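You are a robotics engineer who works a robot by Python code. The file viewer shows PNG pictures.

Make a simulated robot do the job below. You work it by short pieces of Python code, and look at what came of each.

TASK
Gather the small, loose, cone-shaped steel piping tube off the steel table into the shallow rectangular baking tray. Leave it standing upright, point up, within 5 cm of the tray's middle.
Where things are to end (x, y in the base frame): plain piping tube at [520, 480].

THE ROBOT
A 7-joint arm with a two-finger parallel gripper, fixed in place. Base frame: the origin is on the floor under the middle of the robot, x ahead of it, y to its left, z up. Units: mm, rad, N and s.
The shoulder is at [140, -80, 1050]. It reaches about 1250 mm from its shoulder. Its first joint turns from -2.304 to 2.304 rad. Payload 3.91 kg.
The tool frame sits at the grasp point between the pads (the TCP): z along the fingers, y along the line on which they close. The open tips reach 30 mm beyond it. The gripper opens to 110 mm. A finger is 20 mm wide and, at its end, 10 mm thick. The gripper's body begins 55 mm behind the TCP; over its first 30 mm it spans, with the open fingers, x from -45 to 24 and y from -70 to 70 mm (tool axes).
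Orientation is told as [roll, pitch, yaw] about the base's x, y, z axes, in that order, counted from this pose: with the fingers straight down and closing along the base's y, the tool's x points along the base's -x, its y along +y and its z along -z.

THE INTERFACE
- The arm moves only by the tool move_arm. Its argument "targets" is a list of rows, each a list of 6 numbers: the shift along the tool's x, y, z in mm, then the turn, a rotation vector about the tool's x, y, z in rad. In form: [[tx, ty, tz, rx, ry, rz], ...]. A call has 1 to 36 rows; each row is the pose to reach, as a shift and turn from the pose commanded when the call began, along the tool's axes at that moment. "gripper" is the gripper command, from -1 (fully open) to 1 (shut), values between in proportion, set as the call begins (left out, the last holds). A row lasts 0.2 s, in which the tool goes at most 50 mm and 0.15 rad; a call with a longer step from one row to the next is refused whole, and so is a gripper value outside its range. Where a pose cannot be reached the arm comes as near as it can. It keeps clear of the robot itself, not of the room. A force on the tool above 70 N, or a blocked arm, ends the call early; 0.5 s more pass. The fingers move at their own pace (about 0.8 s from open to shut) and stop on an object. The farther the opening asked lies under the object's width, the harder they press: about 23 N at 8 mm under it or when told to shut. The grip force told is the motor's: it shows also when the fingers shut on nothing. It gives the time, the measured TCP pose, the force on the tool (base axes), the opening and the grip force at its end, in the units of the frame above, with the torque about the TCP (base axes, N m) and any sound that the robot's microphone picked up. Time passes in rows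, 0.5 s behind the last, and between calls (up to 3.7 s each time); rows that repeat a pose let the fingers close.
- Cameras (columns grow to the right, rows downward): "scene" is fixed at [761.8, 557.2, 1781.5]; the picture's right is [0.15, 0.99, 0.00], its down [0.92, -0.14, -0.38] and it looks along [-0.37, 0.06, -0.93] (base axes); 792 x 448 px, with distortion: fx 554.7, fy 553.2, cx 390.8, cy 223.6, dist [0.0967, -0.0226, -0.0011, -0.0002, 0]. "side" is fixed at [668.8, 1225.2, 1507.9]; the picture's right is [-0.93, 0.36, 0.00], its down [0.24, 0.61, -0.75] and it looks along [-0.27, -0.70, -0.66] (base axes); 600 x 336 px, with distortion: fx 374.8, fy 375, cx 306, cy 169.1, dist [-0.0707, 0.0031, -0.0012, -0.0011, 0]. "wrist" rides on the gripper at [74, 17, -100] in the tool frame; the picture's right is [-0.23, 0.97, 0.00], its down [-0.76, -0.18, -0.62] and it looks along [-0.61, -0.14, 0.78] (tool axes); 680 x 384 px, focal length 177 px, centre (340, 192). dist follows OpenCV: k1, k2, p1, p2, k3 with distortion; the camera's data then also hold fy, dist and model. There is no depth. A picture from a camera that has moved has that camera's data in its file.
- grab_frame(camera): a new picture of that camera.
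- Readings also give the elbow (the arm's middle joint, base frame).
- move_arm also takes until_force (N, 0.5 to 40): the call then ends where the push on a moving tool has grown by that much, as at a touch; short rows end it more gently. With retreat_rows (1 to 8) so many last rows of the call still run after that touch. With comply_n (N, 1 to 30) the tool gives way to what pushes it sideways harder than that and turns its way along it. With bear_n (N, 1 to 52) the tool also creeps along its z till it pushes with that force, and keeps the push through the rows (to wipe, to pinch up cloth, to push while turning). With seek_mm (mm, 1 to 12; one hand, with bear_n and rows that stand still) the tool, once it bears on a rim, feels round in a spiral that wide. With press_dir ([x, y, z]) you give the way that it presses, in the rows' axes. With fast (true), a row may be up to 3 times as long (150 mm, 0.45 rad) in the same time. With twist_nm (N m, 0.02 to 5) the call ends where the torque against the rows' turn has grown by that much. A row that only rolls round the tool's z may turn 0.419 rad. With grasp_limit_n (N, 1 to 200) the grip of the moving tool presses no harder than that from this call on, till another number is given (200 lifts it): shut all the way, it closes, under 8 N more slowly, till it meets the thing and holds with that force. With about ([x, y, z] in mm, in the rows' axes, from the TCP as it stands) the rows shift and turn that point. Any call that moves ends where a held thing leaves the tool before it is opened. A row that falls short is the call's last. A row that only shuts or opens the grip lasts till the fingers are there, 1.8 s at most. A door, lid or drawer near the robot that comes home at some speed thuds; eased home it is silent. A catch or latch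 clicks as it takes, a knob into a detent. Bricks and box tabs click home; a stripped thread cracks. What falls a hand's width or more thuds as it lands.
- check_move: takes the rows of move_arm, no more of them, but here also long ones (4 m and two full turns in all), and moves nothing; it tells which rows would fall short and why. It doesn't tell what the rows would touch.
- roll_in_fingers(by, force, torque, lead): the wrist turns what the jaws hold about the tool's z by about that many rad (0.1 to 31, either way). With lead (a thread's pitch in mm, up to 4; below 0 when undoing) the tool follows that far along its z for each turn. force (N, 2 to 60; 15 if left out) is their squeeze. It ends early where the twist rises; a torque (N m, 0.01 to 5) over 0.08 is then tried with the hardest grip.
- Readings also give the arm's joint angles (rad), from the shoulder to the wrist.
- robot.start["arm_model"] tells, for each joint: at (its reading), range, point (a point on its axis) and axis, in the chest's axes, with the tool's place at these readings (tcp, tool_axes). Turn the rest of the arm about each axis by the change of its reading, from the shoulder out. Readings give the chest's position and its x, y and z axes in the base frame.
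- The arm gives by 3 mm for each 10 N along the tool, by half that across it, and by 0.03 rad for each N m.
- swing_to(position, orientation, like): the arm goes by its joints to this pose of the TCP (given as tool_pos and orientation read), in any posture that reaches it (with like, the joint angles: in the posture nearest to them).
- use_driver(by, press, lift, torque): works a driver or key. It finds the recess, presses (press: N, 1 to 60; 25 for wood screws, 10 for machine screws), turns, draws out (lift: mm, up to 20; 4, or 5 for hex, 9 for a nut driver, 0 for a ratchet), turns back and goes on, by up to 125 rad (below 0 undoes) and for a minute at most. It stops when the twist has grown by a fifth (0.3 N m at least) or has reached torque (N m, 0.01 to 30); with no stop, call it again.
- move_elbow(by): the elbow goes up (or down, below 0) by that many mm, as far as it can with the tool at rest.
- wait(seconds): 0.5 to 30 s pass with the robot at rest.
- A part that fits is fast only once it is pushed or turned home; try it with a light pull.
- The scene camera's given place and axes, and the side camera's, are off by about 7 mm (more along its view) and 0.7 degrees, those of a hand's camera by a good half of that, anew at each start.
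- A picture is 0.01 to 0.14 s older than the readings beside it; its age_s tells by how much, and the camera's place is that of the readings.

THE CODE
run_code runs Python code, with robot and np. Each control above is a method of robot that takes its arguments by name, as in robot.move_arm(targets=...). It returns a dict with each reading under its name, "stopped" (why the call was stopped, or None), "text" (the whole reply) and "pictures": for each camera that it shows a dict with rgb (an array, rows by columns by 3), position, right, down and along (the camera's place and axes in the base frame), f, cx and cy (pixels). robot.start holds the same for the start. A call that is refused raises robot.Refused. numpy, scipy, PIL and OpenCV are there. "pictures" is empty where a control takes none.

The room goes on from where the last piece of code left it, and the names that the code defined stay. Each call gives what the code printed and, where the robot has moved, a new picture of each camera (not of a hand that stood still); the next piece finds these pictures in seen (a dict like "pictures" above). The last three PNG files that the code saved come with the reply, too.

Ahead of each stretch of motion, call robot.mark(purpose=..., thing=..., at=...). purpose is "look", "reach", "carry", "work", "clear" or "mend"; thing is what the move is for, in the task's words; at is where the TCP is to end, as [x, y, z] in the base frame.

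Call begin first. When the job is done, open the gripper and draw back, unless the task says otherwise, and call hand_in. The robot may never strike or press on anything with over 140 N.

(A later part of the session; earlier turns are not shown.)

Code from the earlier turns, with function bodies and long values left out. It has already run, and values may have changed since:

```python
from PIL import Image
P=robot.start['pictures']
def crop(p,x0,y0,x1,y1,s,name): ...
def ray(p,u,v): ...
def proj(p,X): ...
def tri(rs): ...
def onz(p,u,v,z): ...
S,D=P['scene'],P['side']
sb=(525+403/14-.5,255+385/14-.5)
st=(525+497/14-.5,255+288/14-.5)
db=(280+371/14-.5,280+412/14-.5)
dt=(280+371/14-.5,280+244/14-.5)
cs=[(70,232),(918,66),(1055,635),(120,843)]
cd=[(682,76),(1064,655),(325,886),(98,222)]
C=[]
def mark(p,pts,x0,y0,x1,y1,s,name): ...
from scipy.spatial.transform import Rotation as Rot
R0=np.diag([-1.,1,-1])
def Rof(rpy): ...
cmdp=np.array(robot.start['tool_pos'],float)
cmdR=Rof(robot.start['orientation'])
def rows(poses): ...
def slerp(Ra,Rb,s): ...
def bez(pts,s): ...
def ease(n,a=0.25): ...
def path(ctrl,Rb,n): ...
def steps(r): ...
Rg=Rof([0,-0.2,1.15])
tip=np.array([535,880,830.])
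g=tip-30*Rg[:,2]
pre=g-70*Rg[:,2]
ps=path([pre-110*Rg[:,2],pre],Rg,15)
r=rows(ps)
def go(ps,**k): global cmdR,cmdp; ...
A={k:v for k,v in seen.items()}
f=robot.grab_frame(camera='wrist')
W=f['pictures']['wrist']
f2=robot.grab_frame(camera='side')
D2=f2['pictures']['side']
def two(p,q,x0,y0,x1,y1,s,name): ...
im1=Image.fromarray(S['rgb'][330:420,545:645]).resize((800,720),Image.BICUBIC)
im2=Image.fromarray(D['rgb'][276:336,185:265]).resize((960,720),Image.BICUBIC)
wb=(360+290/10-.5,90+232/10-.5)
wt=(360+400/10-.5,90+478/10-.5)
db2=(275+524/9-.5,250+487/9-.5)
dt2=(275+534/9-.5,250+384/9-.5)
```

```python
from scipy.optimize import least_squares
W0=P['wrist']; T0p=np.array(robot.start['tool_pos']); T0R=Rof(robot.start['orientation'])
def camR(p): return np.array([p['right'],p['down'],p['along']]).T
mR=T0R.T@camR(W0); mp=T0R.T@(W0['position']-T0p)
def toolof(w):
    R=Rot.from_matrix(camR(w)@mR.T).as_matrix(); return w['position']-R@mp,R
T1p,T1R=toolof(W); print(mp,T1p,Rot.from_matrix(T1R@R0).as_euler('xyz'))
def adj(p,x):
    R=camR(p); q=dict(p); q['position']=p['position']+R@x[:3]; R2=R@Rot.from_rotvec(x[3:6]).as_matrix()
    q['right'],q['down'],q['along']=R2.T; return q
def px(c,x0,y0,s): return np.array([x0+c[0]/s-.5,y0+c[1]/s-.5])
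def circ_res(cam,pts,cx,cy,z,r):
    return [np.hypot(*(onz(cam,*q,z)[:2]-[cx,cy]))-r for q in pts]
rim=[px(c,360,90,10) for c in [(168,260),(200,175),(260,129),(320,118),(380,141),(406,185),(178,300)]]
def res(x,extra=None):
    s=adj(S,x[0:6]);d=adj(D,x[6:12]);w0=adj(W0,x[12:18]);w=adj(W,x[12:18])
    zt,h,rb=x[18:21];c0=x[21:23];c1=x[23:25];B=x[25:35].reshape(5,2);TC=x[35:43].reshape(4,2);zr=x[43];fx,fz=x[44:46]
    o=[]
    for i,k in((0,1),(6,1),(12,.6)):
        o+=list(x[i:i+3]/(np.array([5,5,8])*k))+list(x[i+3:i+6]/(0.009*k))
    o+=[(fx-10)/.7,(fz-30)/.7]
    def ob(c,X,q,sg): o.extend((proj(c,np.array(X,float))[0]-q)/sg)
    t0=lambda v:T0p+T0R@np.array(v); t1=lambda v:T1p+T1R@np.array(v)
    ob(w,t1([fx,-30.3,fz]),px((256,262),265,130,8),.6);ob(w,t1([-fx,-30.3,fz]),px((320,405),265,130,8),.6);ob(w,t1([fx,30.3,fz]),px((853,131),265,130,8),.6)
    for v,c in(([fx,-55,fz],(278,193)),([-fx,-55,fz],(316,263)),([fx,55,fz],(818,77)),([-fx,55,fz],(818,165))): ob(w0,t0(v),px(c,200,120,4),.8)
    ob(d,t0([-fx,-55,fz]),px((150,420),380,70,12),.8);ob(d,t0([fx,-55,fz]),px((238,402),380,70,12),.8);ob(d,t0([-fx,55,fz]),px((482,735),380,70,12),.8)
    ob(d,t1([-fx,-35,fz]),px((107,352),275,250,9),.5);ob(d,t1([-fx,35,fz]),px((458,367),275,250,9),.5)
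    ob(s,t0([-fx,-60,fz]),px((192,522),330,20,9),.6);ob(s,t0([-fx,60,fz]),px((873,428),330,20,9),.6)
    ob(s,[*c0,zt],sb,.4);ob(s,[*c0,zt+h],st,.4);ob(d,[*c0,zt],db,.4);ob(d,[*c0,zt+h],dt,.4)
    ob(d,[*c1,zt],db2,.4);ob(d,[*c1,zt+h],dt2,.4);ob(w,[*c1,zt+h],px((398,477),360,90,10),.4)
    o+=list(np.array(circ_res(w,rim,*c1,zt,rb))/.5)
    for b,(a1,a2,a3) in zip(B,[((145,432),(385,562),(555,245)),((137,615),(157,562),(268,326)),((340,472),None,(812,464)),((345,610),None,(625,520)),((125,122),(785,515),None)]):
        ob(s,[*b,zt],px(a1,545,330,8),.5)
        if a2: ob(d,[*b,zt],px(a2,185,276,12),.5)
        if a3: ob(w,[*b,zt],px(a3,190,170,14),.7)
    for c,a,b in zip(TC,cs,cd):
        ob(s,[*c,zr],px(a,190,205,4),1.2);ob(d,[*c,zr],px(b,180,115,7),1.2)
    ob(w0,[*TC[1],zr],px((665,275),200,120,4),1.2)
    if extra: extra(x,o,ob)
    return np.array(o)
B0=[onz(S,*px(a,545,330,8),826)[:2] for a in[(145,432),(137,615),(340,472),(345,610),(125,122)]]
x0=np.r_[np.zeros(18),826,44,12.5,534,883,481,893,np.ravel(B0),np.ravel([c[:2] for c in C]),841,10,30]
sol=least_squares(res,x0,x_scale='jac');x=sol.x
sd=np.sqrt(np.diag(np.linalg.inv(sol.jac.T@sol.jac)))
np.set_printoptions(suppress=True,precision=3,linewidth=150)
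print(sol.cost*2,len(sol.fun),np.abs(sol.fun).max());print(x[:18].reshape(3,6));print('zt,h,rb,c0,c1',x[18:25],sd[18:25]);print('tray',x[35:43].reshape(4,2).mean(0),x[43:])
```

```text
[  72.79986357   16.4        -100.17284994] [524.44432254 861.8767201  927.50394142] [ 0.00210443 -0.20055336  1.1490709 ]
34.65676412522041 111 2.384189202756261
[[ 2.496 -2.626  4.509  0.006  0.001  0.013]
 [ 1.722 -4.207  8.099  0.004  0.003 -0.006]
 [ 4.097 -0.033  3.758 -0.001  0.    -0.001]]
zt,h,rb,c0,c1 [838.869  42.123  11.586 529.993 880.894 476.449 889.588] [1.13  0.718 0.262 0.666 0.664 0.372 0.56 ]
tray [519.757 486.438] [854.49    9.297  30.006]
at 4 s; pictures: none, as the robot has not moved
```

```python
zt=x[18]; c1=x[23:25].copy()
g=np.r_[c1,zt+5]-30*Rg[:,2]
mid=g-24*Rg[:,2]
top=mid+Rg[:,2]*((cmdp[2]-mid[2])/Rg[2,2])
ps=path([top+[0,0,2],top,mid],Rg,7)
for p,R in ps: print(p, 'cone top in tool', Rg.T@(np.r_[c1,zt+42]-p))
print(steps(rows(ps)))
robot.mark(purpose='reach',thing='piping tube',at=[float(v) for v in g])
r2=go(ps)
```

```text
[522.528 862.789 928.154] cone top in tool [ 3.868 53.006 47.463]
[509.456 865.566 928.497] cone top in tool [ 1.187 39.94  48.356]
[494.218 868.876 928.385] cone top in tool [-1.975 24.679 48.883]
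[479.307 872.513 925.994] cone top in tool [-5.165  9.583 47.091]
[471.383 876.452 914.267] cone top in tool [-7.144  0.741 35.526]
[471.713 878.988 901.16 ] cone top in tool [-7.347  0.007 22.194]
[472.067 879.795 896.792] cone top in tool [-7.351 -0.    17.738]
(np.float64(15.593670807829389), np.float64(6.02897028210732e-17))
time: 5.4
tool_pos: [470.5, 880.9, 896.6]
orientation: [0.0, -0.201, 1.148]
ft_force: [-0.1, 0.7, 0.3]
moment: [0.0, -0.01, 0.01]
width: 60.6
grasp_force: 0.1
joint angles: [-1.127, 1.107, 0.276, 0.895, -0.319, 0.974, 0.236]
elbow: [346.5, 379.1, 1253.9]
joints allow a turn about the tool's z of: [3.142, -3.491]
chest position: [140.5, 0.7, 1049.5]
chest axes: [[1.0, 0.0004, 0.0], [-0.0004, 1.0, -0.0001], [0.0, 0.0001, 1.0]]
at 5 s; pictures: scene, wrist, side
```

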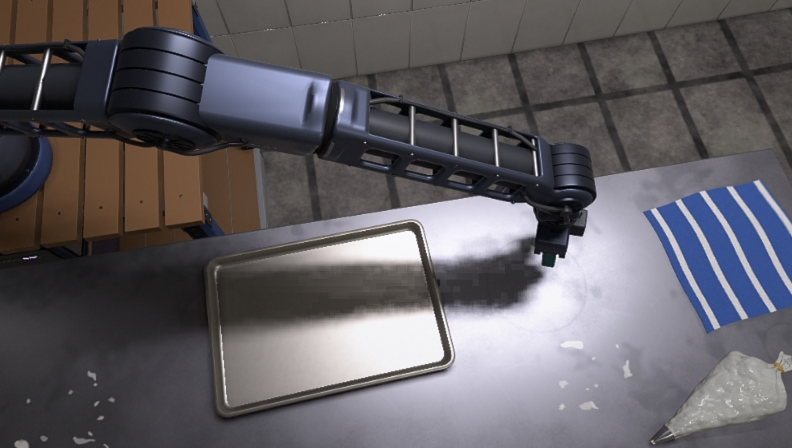

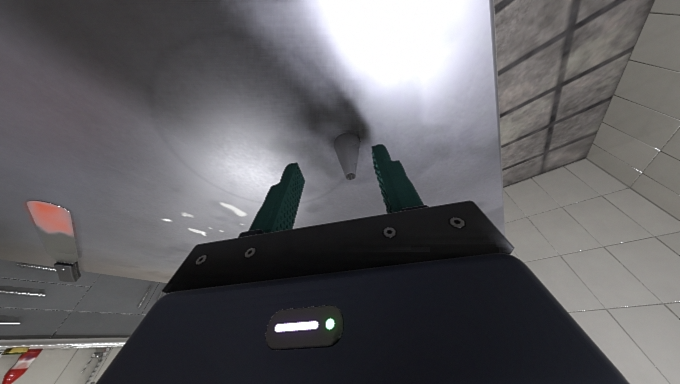

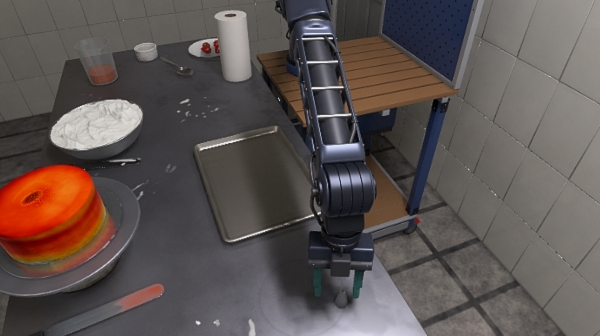

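```python
W3=seen['wrist'];D3=seen['side']
T3p,T3R=toolof(W3);print(T3p,cmdp,Rot.from_matrix(T3R@R0).as_euler('xyz'))
an=np.linspace(0,2*np.pi,24,endpoint=False)
def cone(c,z,h=42.1,rb=11.6,rt=3.4): return [[c[0]+rb*np.cos(a),c[1]+rb*np.sin(a),z] for a in an]+[[c[0]+rt*np.cos(a),c[1]+rt*np.sin(a),z+h] for a in an[::2]]
mark(adj(W3,x[12:18]),cone(c1,zt),315,120,385,190,12,'a.png')
mark(adj(D3,x[6:12]),cone(c1,zt),305,260,375,320,12,'b.png')
mark(adj(W3,x[12:18]),[[*b,zt] for b in x[25:35].reshape(5,2)],150,190,260,250,10,'c.png')
```

```text
[471.113 880.134 896.416] [472.067 879.795 896.792] [ 0.004 -0.2    1.146]
at 5 s; pictures: a.png, b.png, c.png
```

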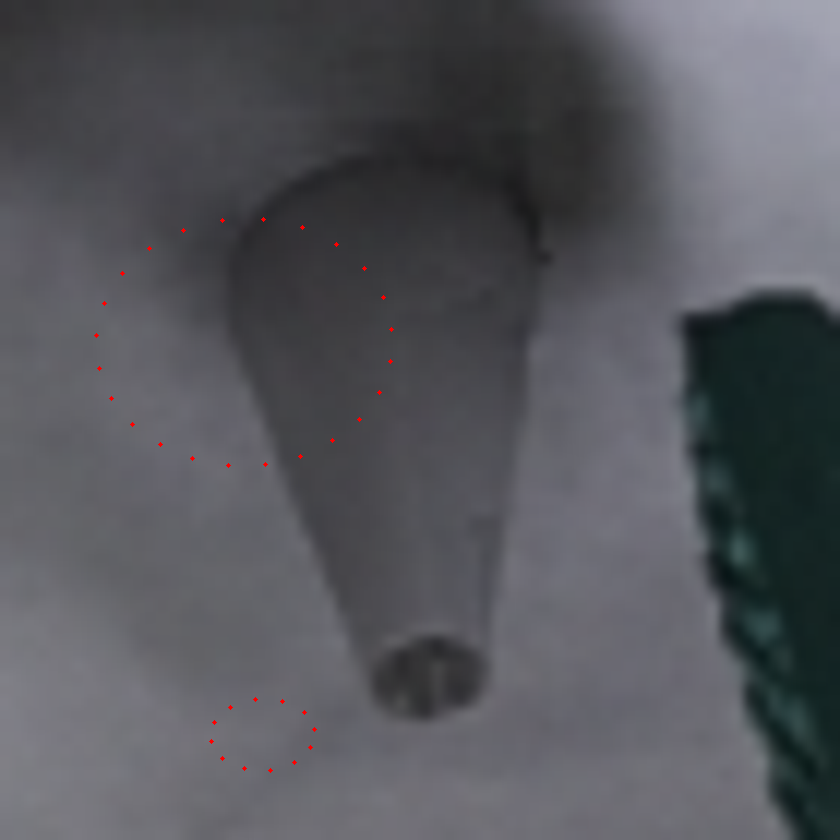

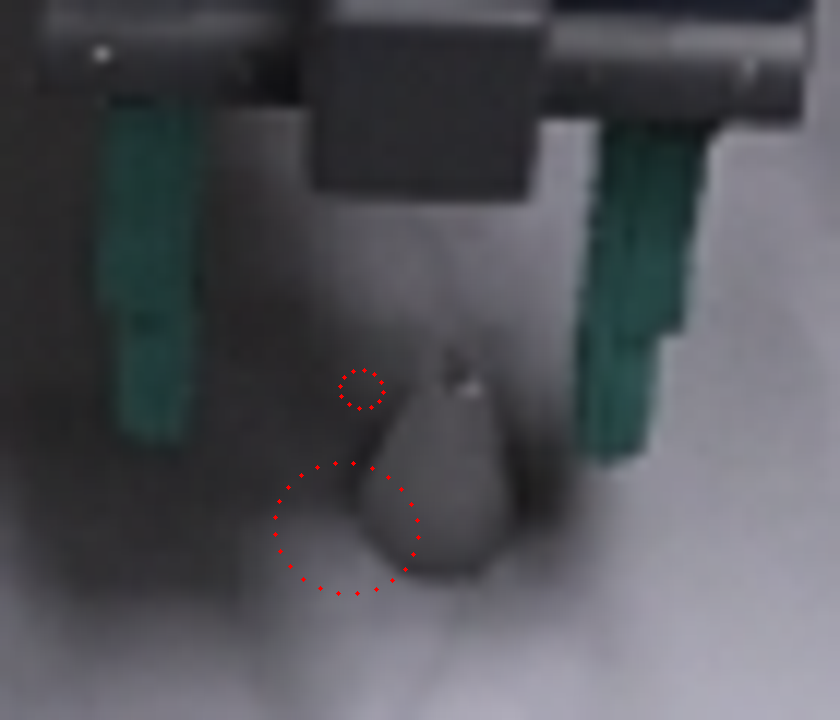

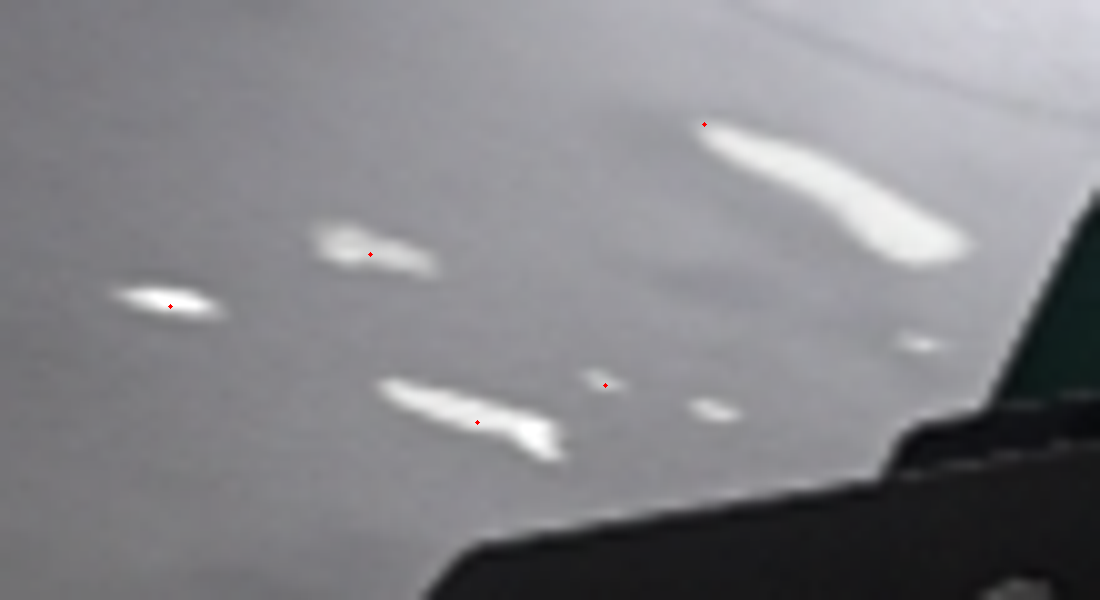

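```python
Wa=robot.grab_frame(camera='wrist')['pictures']['wrist']
rw=robot.wait(seconds=1.0);print(rw['text'])
Wb=robot.grab_frame(camera='wrist')['pictures']['wrist']
Db=robot.grab_frame(camera='side')['pictures']['side']
two(Wa,Wb,315,115,395,190,9,'a.png')
two(D3,Db,305,260,375,320,10,'b.png')
w=adj(W3,x[12:18])
print(onz(w,*px((428,677),315,120,12),zt+42.1),onz(w,*px((385,280),315,120,12),zt))
print(toolof(Wb)[0])
```

```text
time: 6.4
tool_pos: [471.5, 880.1, 897.0]
orientation: [0.0, -0.199, 1.148]
ft_force: [0.6, 0.4, 0.1]
mean force: [0.0, 0.29, -0.32]
moment: [-0.01, 0.04, -0.02]
width: 60.6
grasp_force: 0.1
joint angles: [-1.127, 1.107, 0.276, 0.897, -0.319, 0.972, 0.237]
elbow: [346.5, 379.1, 1253.9]
chest position: [140.5, 0.7, 1049.5]
chest axes: [[1.0, 0.0004, 0.0], [-0.0004, 1.0, -0.0001], [0.0, 0.0001, 1.0]]
[465.03  892.111 880.969] [464.21  891.357 838.869]
[470.96  879.646 896.111]
at 6 s; pictures: scene, wrist, side, a.png, b.png
```

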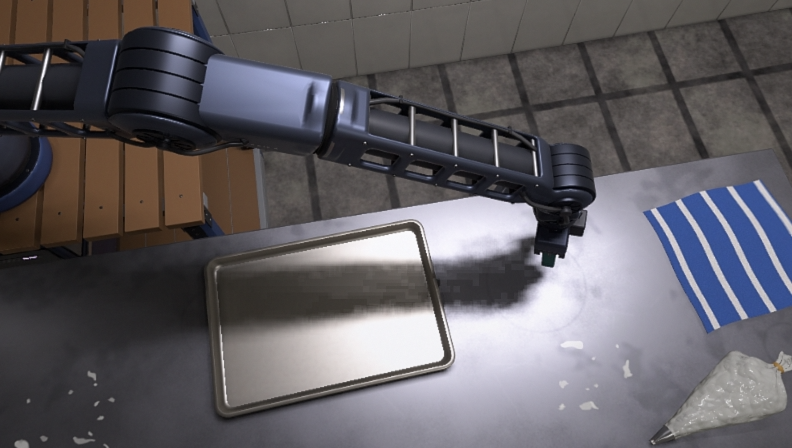

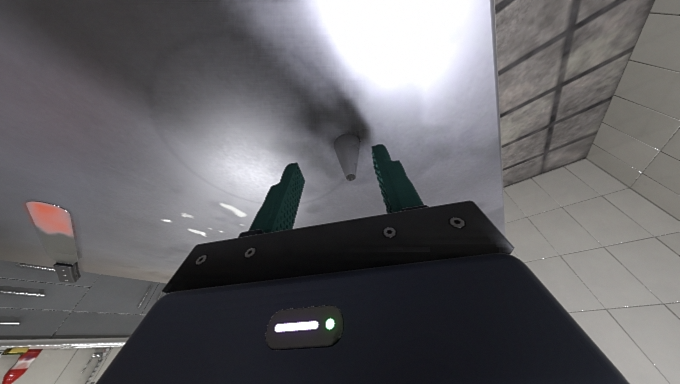

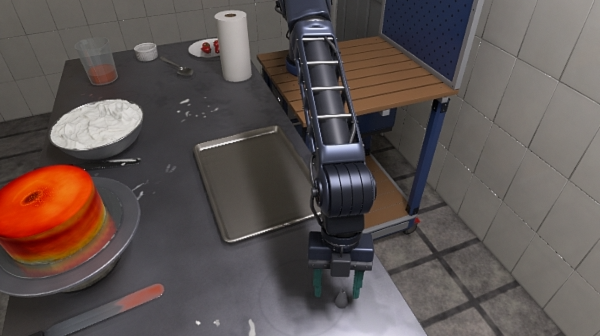

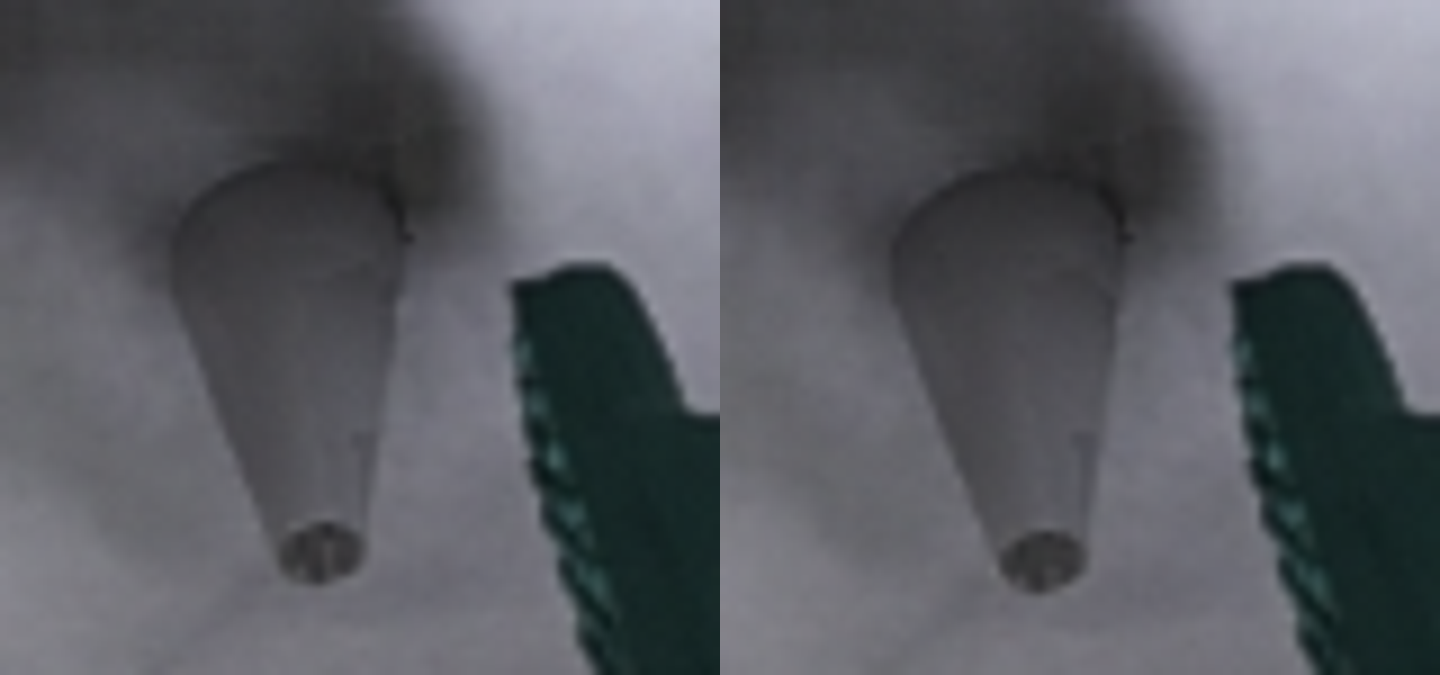

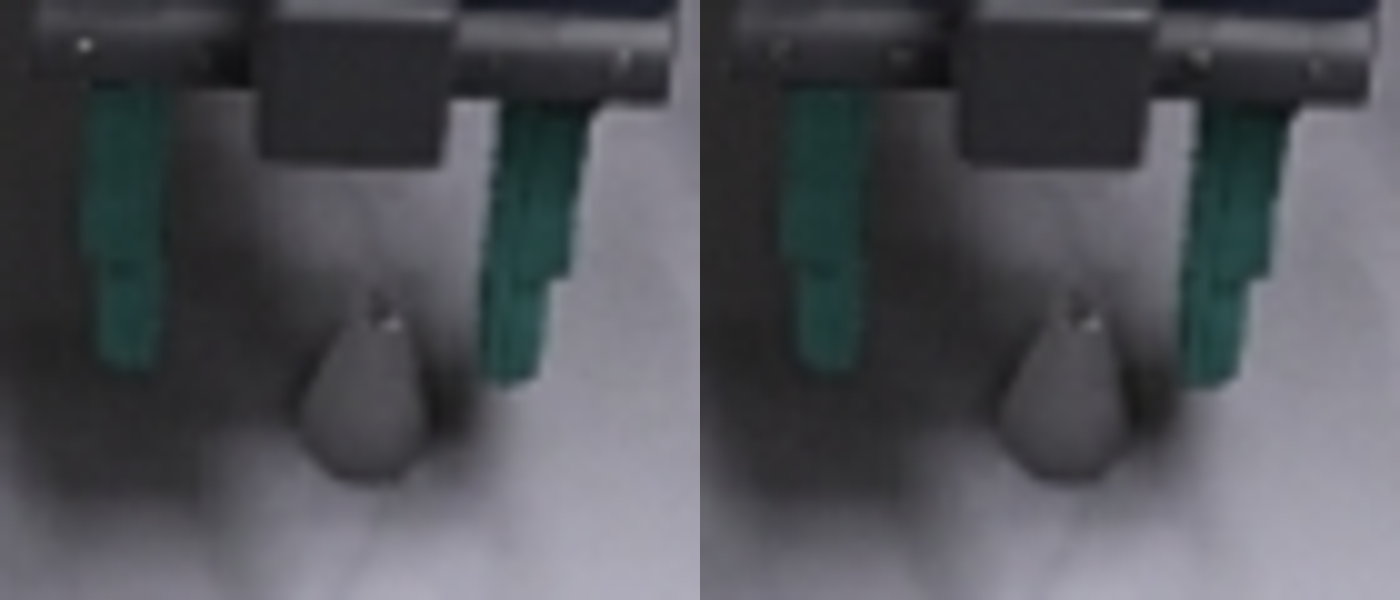

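```python
c2=np.array([464.6,891.7])
g=np.r_[c2+[0.7,0],zt+5.5]-30*Rg[:,2]
ps=path([g-12*Rg[:,2],g],Rg,5)
robot.mark(purpose='reach',thing='piping tube',at=[float(v) for v in g])
r3=go(ps,until_force=5)
W4=robot.grab_frame(camera='wrist')['pictures']['wrist'];D4=robot.grab_frame(camera='side')['pictures']['side']
print(g,toolof(W4)[0])
mark(adj(W4,x[12:18]),cone(c2,zt),280,130,400,225,9,'a.png')
mark(adj(D4,x[6:12]),cone(c2,zt),305,260,375,320,12,'b.png')
```

```text
time: 8.1
tool_pos: [463.2, 886.3, 874.7]
orientation: [0.0, -0.199, 1.148]
ft_force: [-0.6, 1.0, -1.1]
moment: [0.03, 0.01, -0.02]
width: 60.6
grasp_force: 0.0
joint angles: [-1.143, 1.136, 0.271, 0.88, -0.321, 0.96, 0.248]
elbow: [342.0, 386.7, 1238.8]
joints allow a turn about the tool's z of: [3.142, -3.491]
chest position: [140.5, 0.7, 1049.5]
chest axes: [[1.0, 0.0004, 0.0], [-0.0004, 1.0, -0.0001], [0.0, 0.0001, 1.0]]
[462.865 886.26  873.771] [461.695 888.092 874.467]
at 8 s; pictures: scene, wrist, side, a.png, b.png
```

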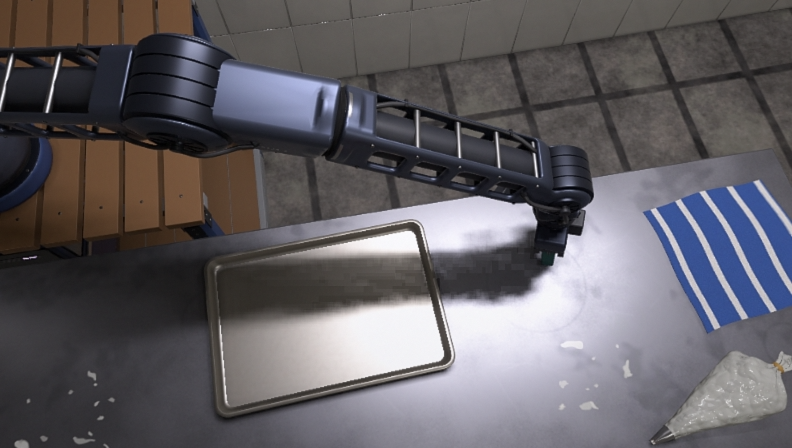

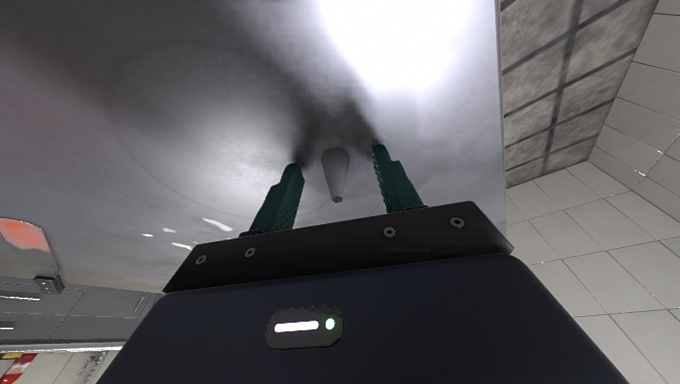

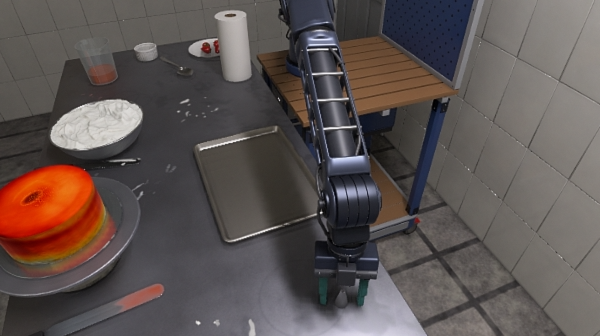

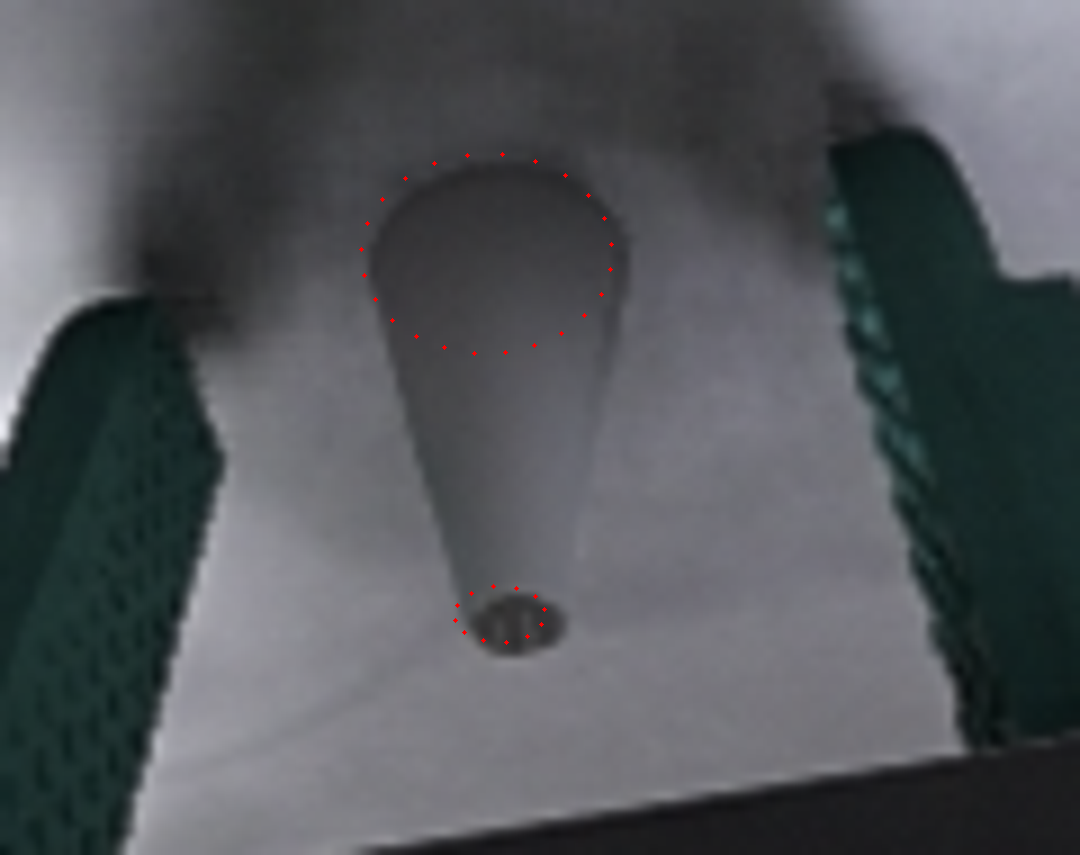

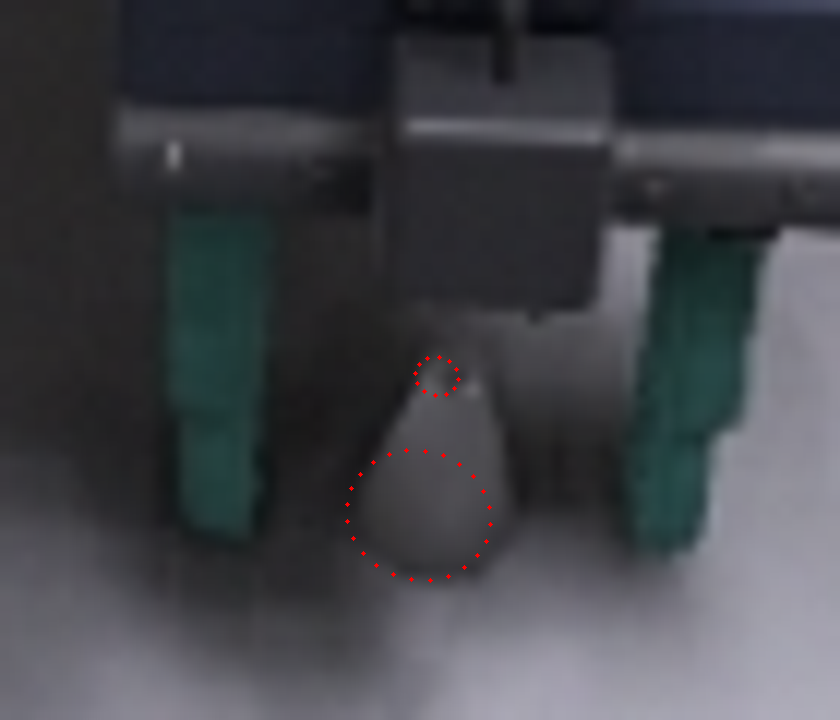

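```python
r4=go([(cmdp,cmdR)],gripper=1,grasp_limit_n=10)
W5=robot.grab_frame(camera='wrist')['pictures']['wrist'];D5=robot.grab_frame(camera='side')['pictures']['side']
mark(adj(W5,x[12:18]),cone(c2,zt),280,130,400,225,9,'a.png')
mark(adj(D5,x[6:12]),cone(c2,zt),305,260,375,320,12,'b.png')
```

```text
time: 10.4
tool_pos: [463.2, 886.1, 874.3]
orientation: [-0.001, -0.199, 1.15]
ft_force: [-0.1, 0.4, 0.6]
mean force: [0.03, -0.2, -0.02]
moment: [0.01, 0.0, 0.02]
width: 22.5
grasp_force: 8.7
joint angles: [-1.143, 1.136, 0.271, 0.88, -0.321, 0.958, 0.246]
elbow: [342.0, 386.7, 1238.8]
joints allow a turn about the tool's z of: [3.142, -3.491]
chest position: [140.5, 0.7, 1049.5]
chest axes: [[1.0, 0.0004, 0.0], [-0.0004, 1.0, -0.0001], [0.0, 0.0001, 1.0]]
at 10 s; pictures: scene, wrist, side, a.png, b.png
```

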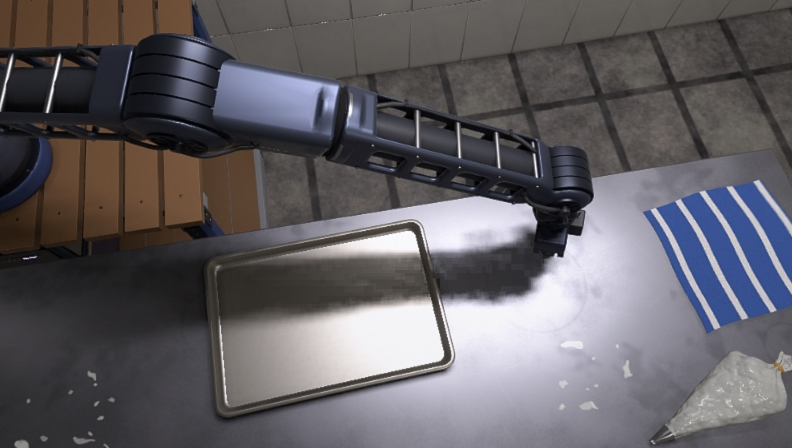

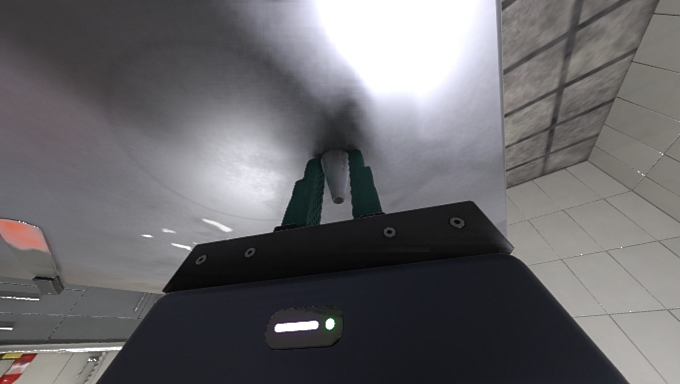

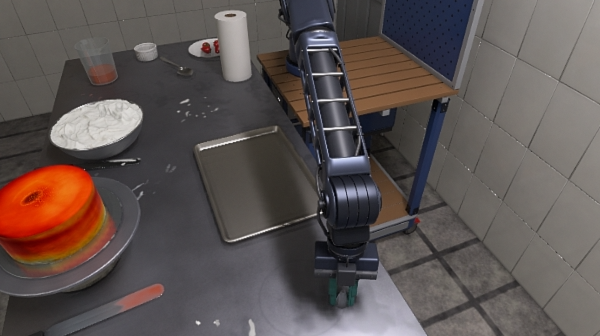

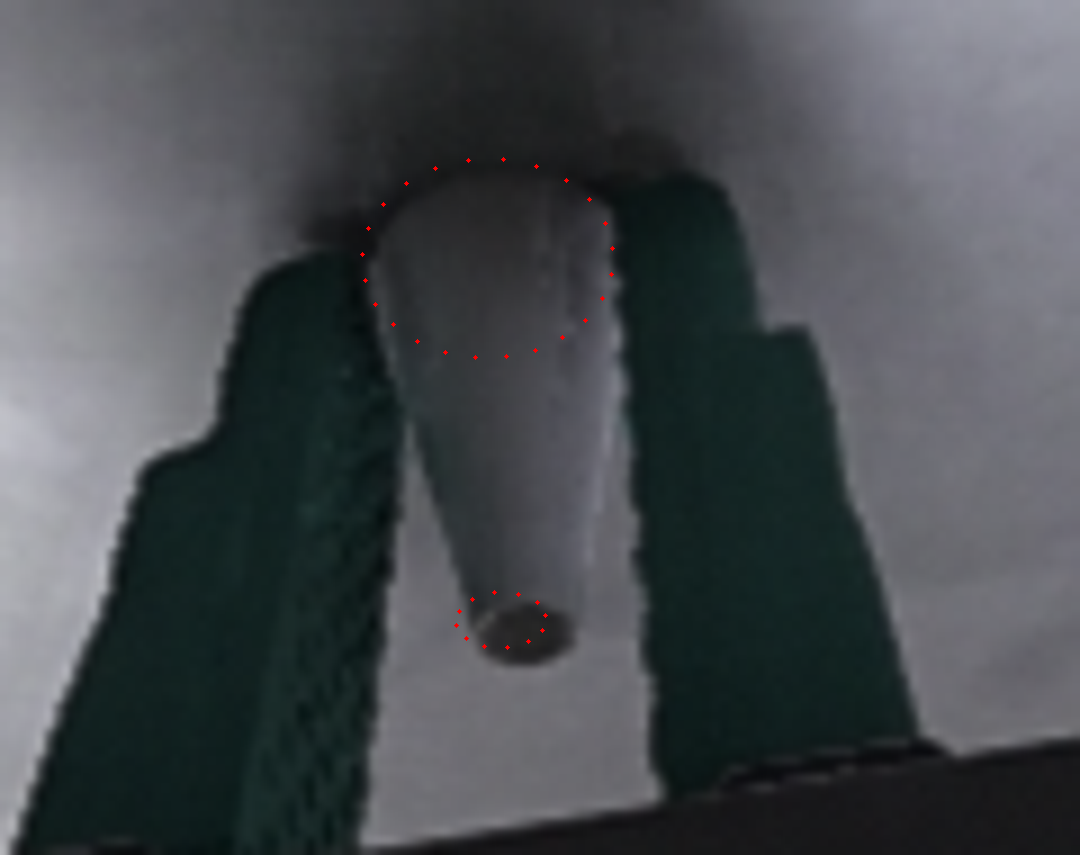

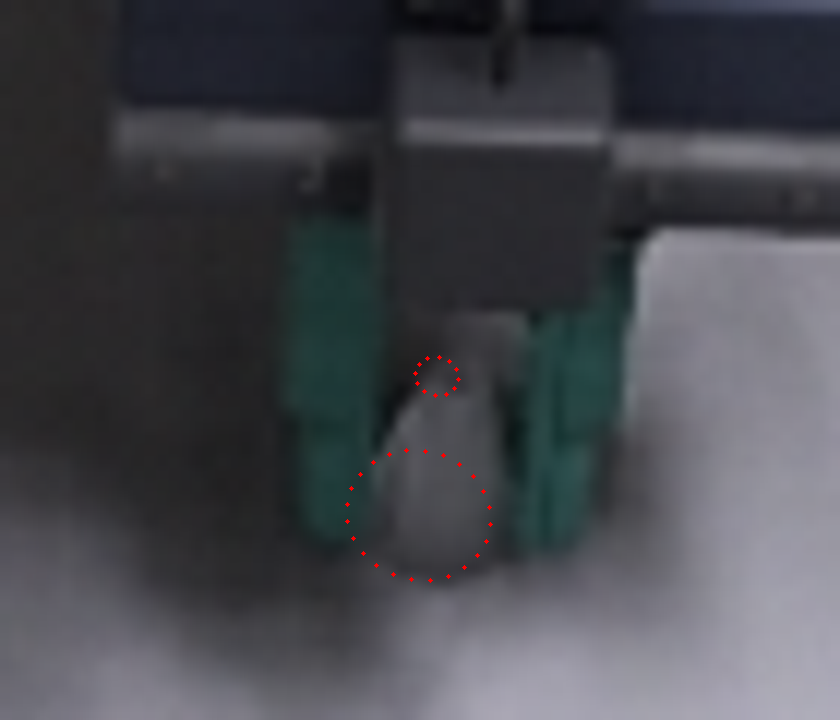

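```python
gp=cmdp.copy()
place=gp+np.r_[np.array([520,482])-c2,1.5]
above=place+[0,0,14]
ps=path([gp+[0,-5,110],above+[0,10,100],above],Rg,18)
for p,R in ps: print(p-[0,0,gp[2]])
print(steps(rows(ps)),robot.check_move(targets=rows(ps))['text'])
robot.mark(purpose='carry',thing='piping tube',at=[float(v) for v in place])
r5=go(ps)
W6=robot.grab_frame(camera='wrist')['pictures']['wrist'];D6=robot.grab_frame(camera='side')['pictures']['side']
two(W5,W6,295,130,385,225,8,'a.png')
crop(D6,215,130,305,215,10,'b.png')
```

```text
[462.889 885.919   3.857]
[463.233 882.956  15.056]
[464.579 872.624  31.269]
[467.387 851.796  48.259]
[471.643 820.657  63.224]
[476.184 787.625  73.34 ]
[480.85  753.763  80.151]
[485.576 719.49   84.403]
[490.327 685.018  86.452]
[495.08  650.485  86.421]
[499.812 616.018  84.244]
[504.492 581.788  79.632]
[509.066 548.111  71.933]
[513.4   515.79   59.726]
[516.343 493.254  45.081]
[517.834 481.109  30.198]
[518.238 477.14   19.328]
[518.265 476.56   15.5  ]
(np.float64(34.858656191194484), np.float64(2.7859531852558e-20)) every row is in reach
time: 14.6
tool_pos: [519.2, 476.6, 888.3]
orientation: [-0.001, -0.199, 1.15]
ft_force: [-0.8, 0.3, 0.0]
moment: [-0.03, -0.01, 0.02]
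width: 22.5
grasp_force: 8.7
joint angles: [-0.735, 0.576, 0.279, 2.009, -0.298, 0.393, 0.073]
elbow: [372.9, 150.5, 1480.0]
joints allow a turn about the tool's z of: [4.189, -3.84]
chest position: [140.6, 0.7, 1049.5]
chest axes: [[1.0, 0.0004, -0.0001], [-0.0004, 1.0, 0.0], [0.0001, 0.0, 1.0]]
at 15 s; pictures: scene, wrist, side, a.png, b.png
```

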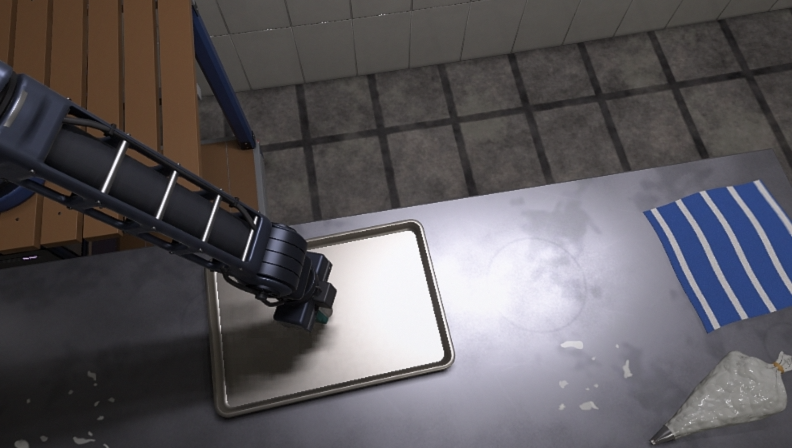

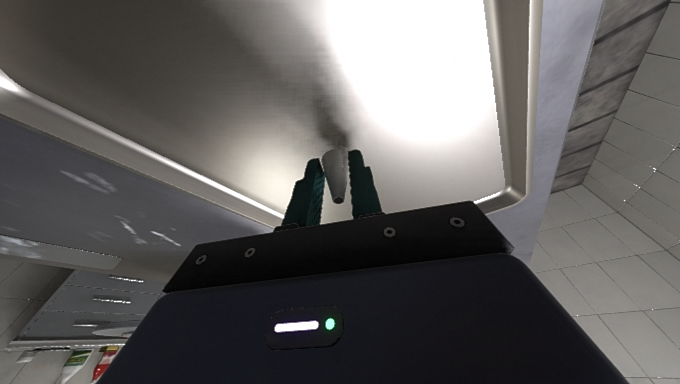

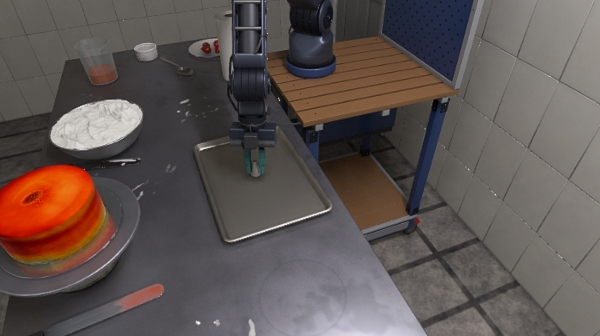

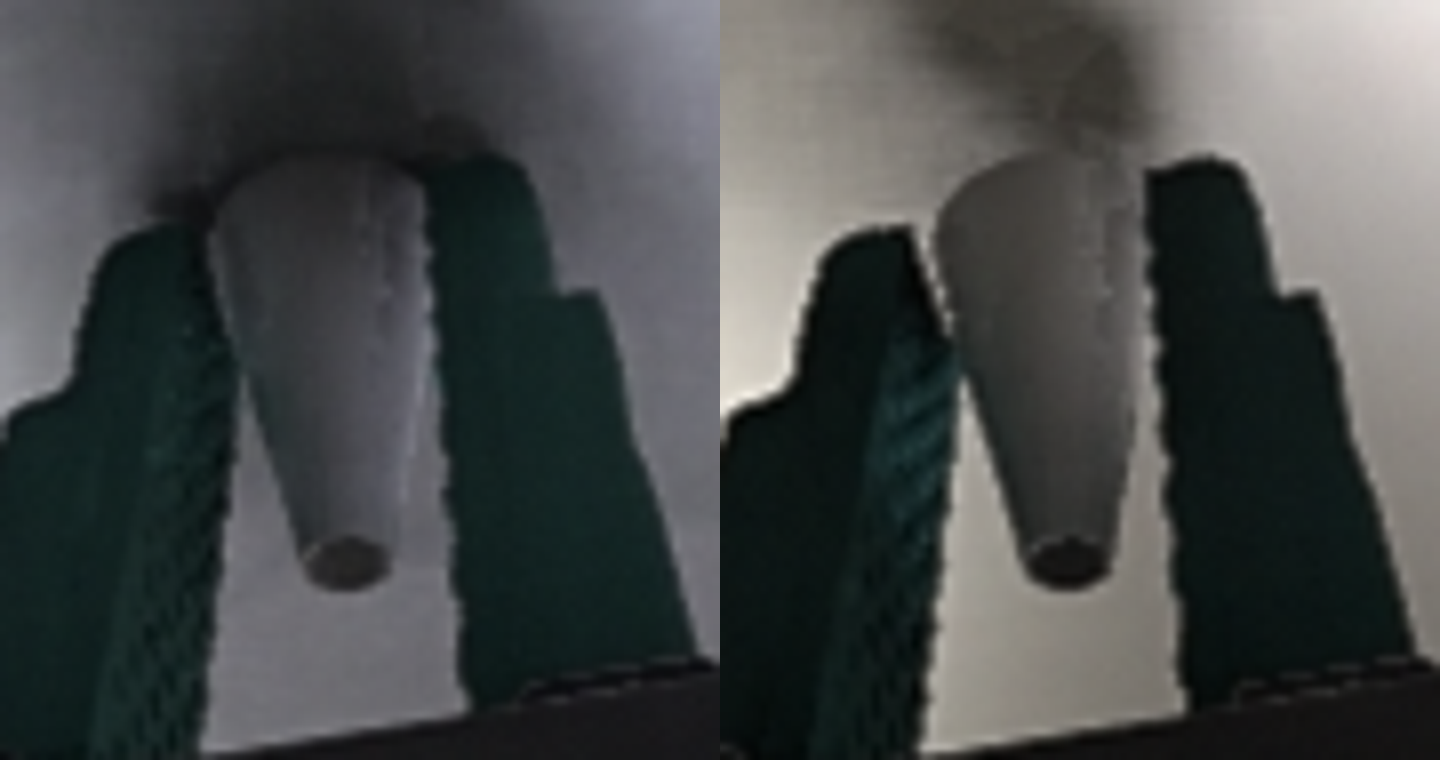

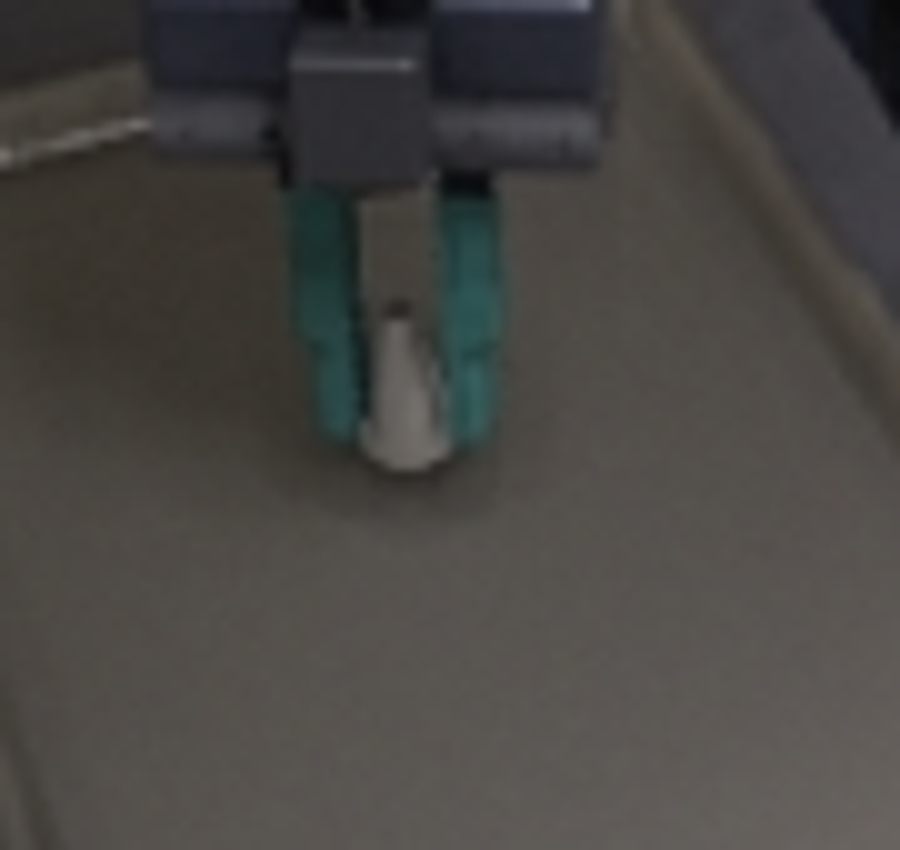

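```python
dz=[3,6.5,9,10.5,12,13,14,15,16,17,18]
ps=[(cmdp-[0,0,d],Rg) for d in dz]
r6=go(ps,until_force=2.5)
print(r6['stopped'])
W7=robot.grab_frame(camera='wrist')['pictures']['wrist'];D7=robot.grab_frame(camera='side')['pictures']['side']
two(W6,W7,295,130,385,225,8,'a.png')
crop(D7,215,130,305,215,10,'b.png')
```

```text
time: 16.5
tool_pos: [518.5, 478.8, 877.5]
orientation: [0.001, -0.198, 1.148]
ft_force: [-0.4, -0.3, 0.5]
moment: [0.01, 0.01, -0.02]
width: 22.5
grasp_force: 8.5
joint angles: [-0.744, 0.593, 0.269, 2.009, -0.305, 0.375, 0.08]
elbow: [380.8, 159.1, 1474.7]
joints allow a turn about the tool's z of: [4.189, -3.84]
chest position: [140.5, 0.7, 1049.5]
chest axes: [[1.0, 0.0004, 0.0], [-0.0004, 1.0, 0.0], [0.0, 0.0, 1.0]]
stopped in row 7: the force on the tool changed by as much as was asked; the commanded pose now lies on the row's line, as far along as the tool got
stopped in row 7: the force on the tool changed by as much as was asked; the commanded pose now lies on the row's line, as far along as the tool got
at 16 s; pictures: scene, wrist, side, a.png, b.png
```

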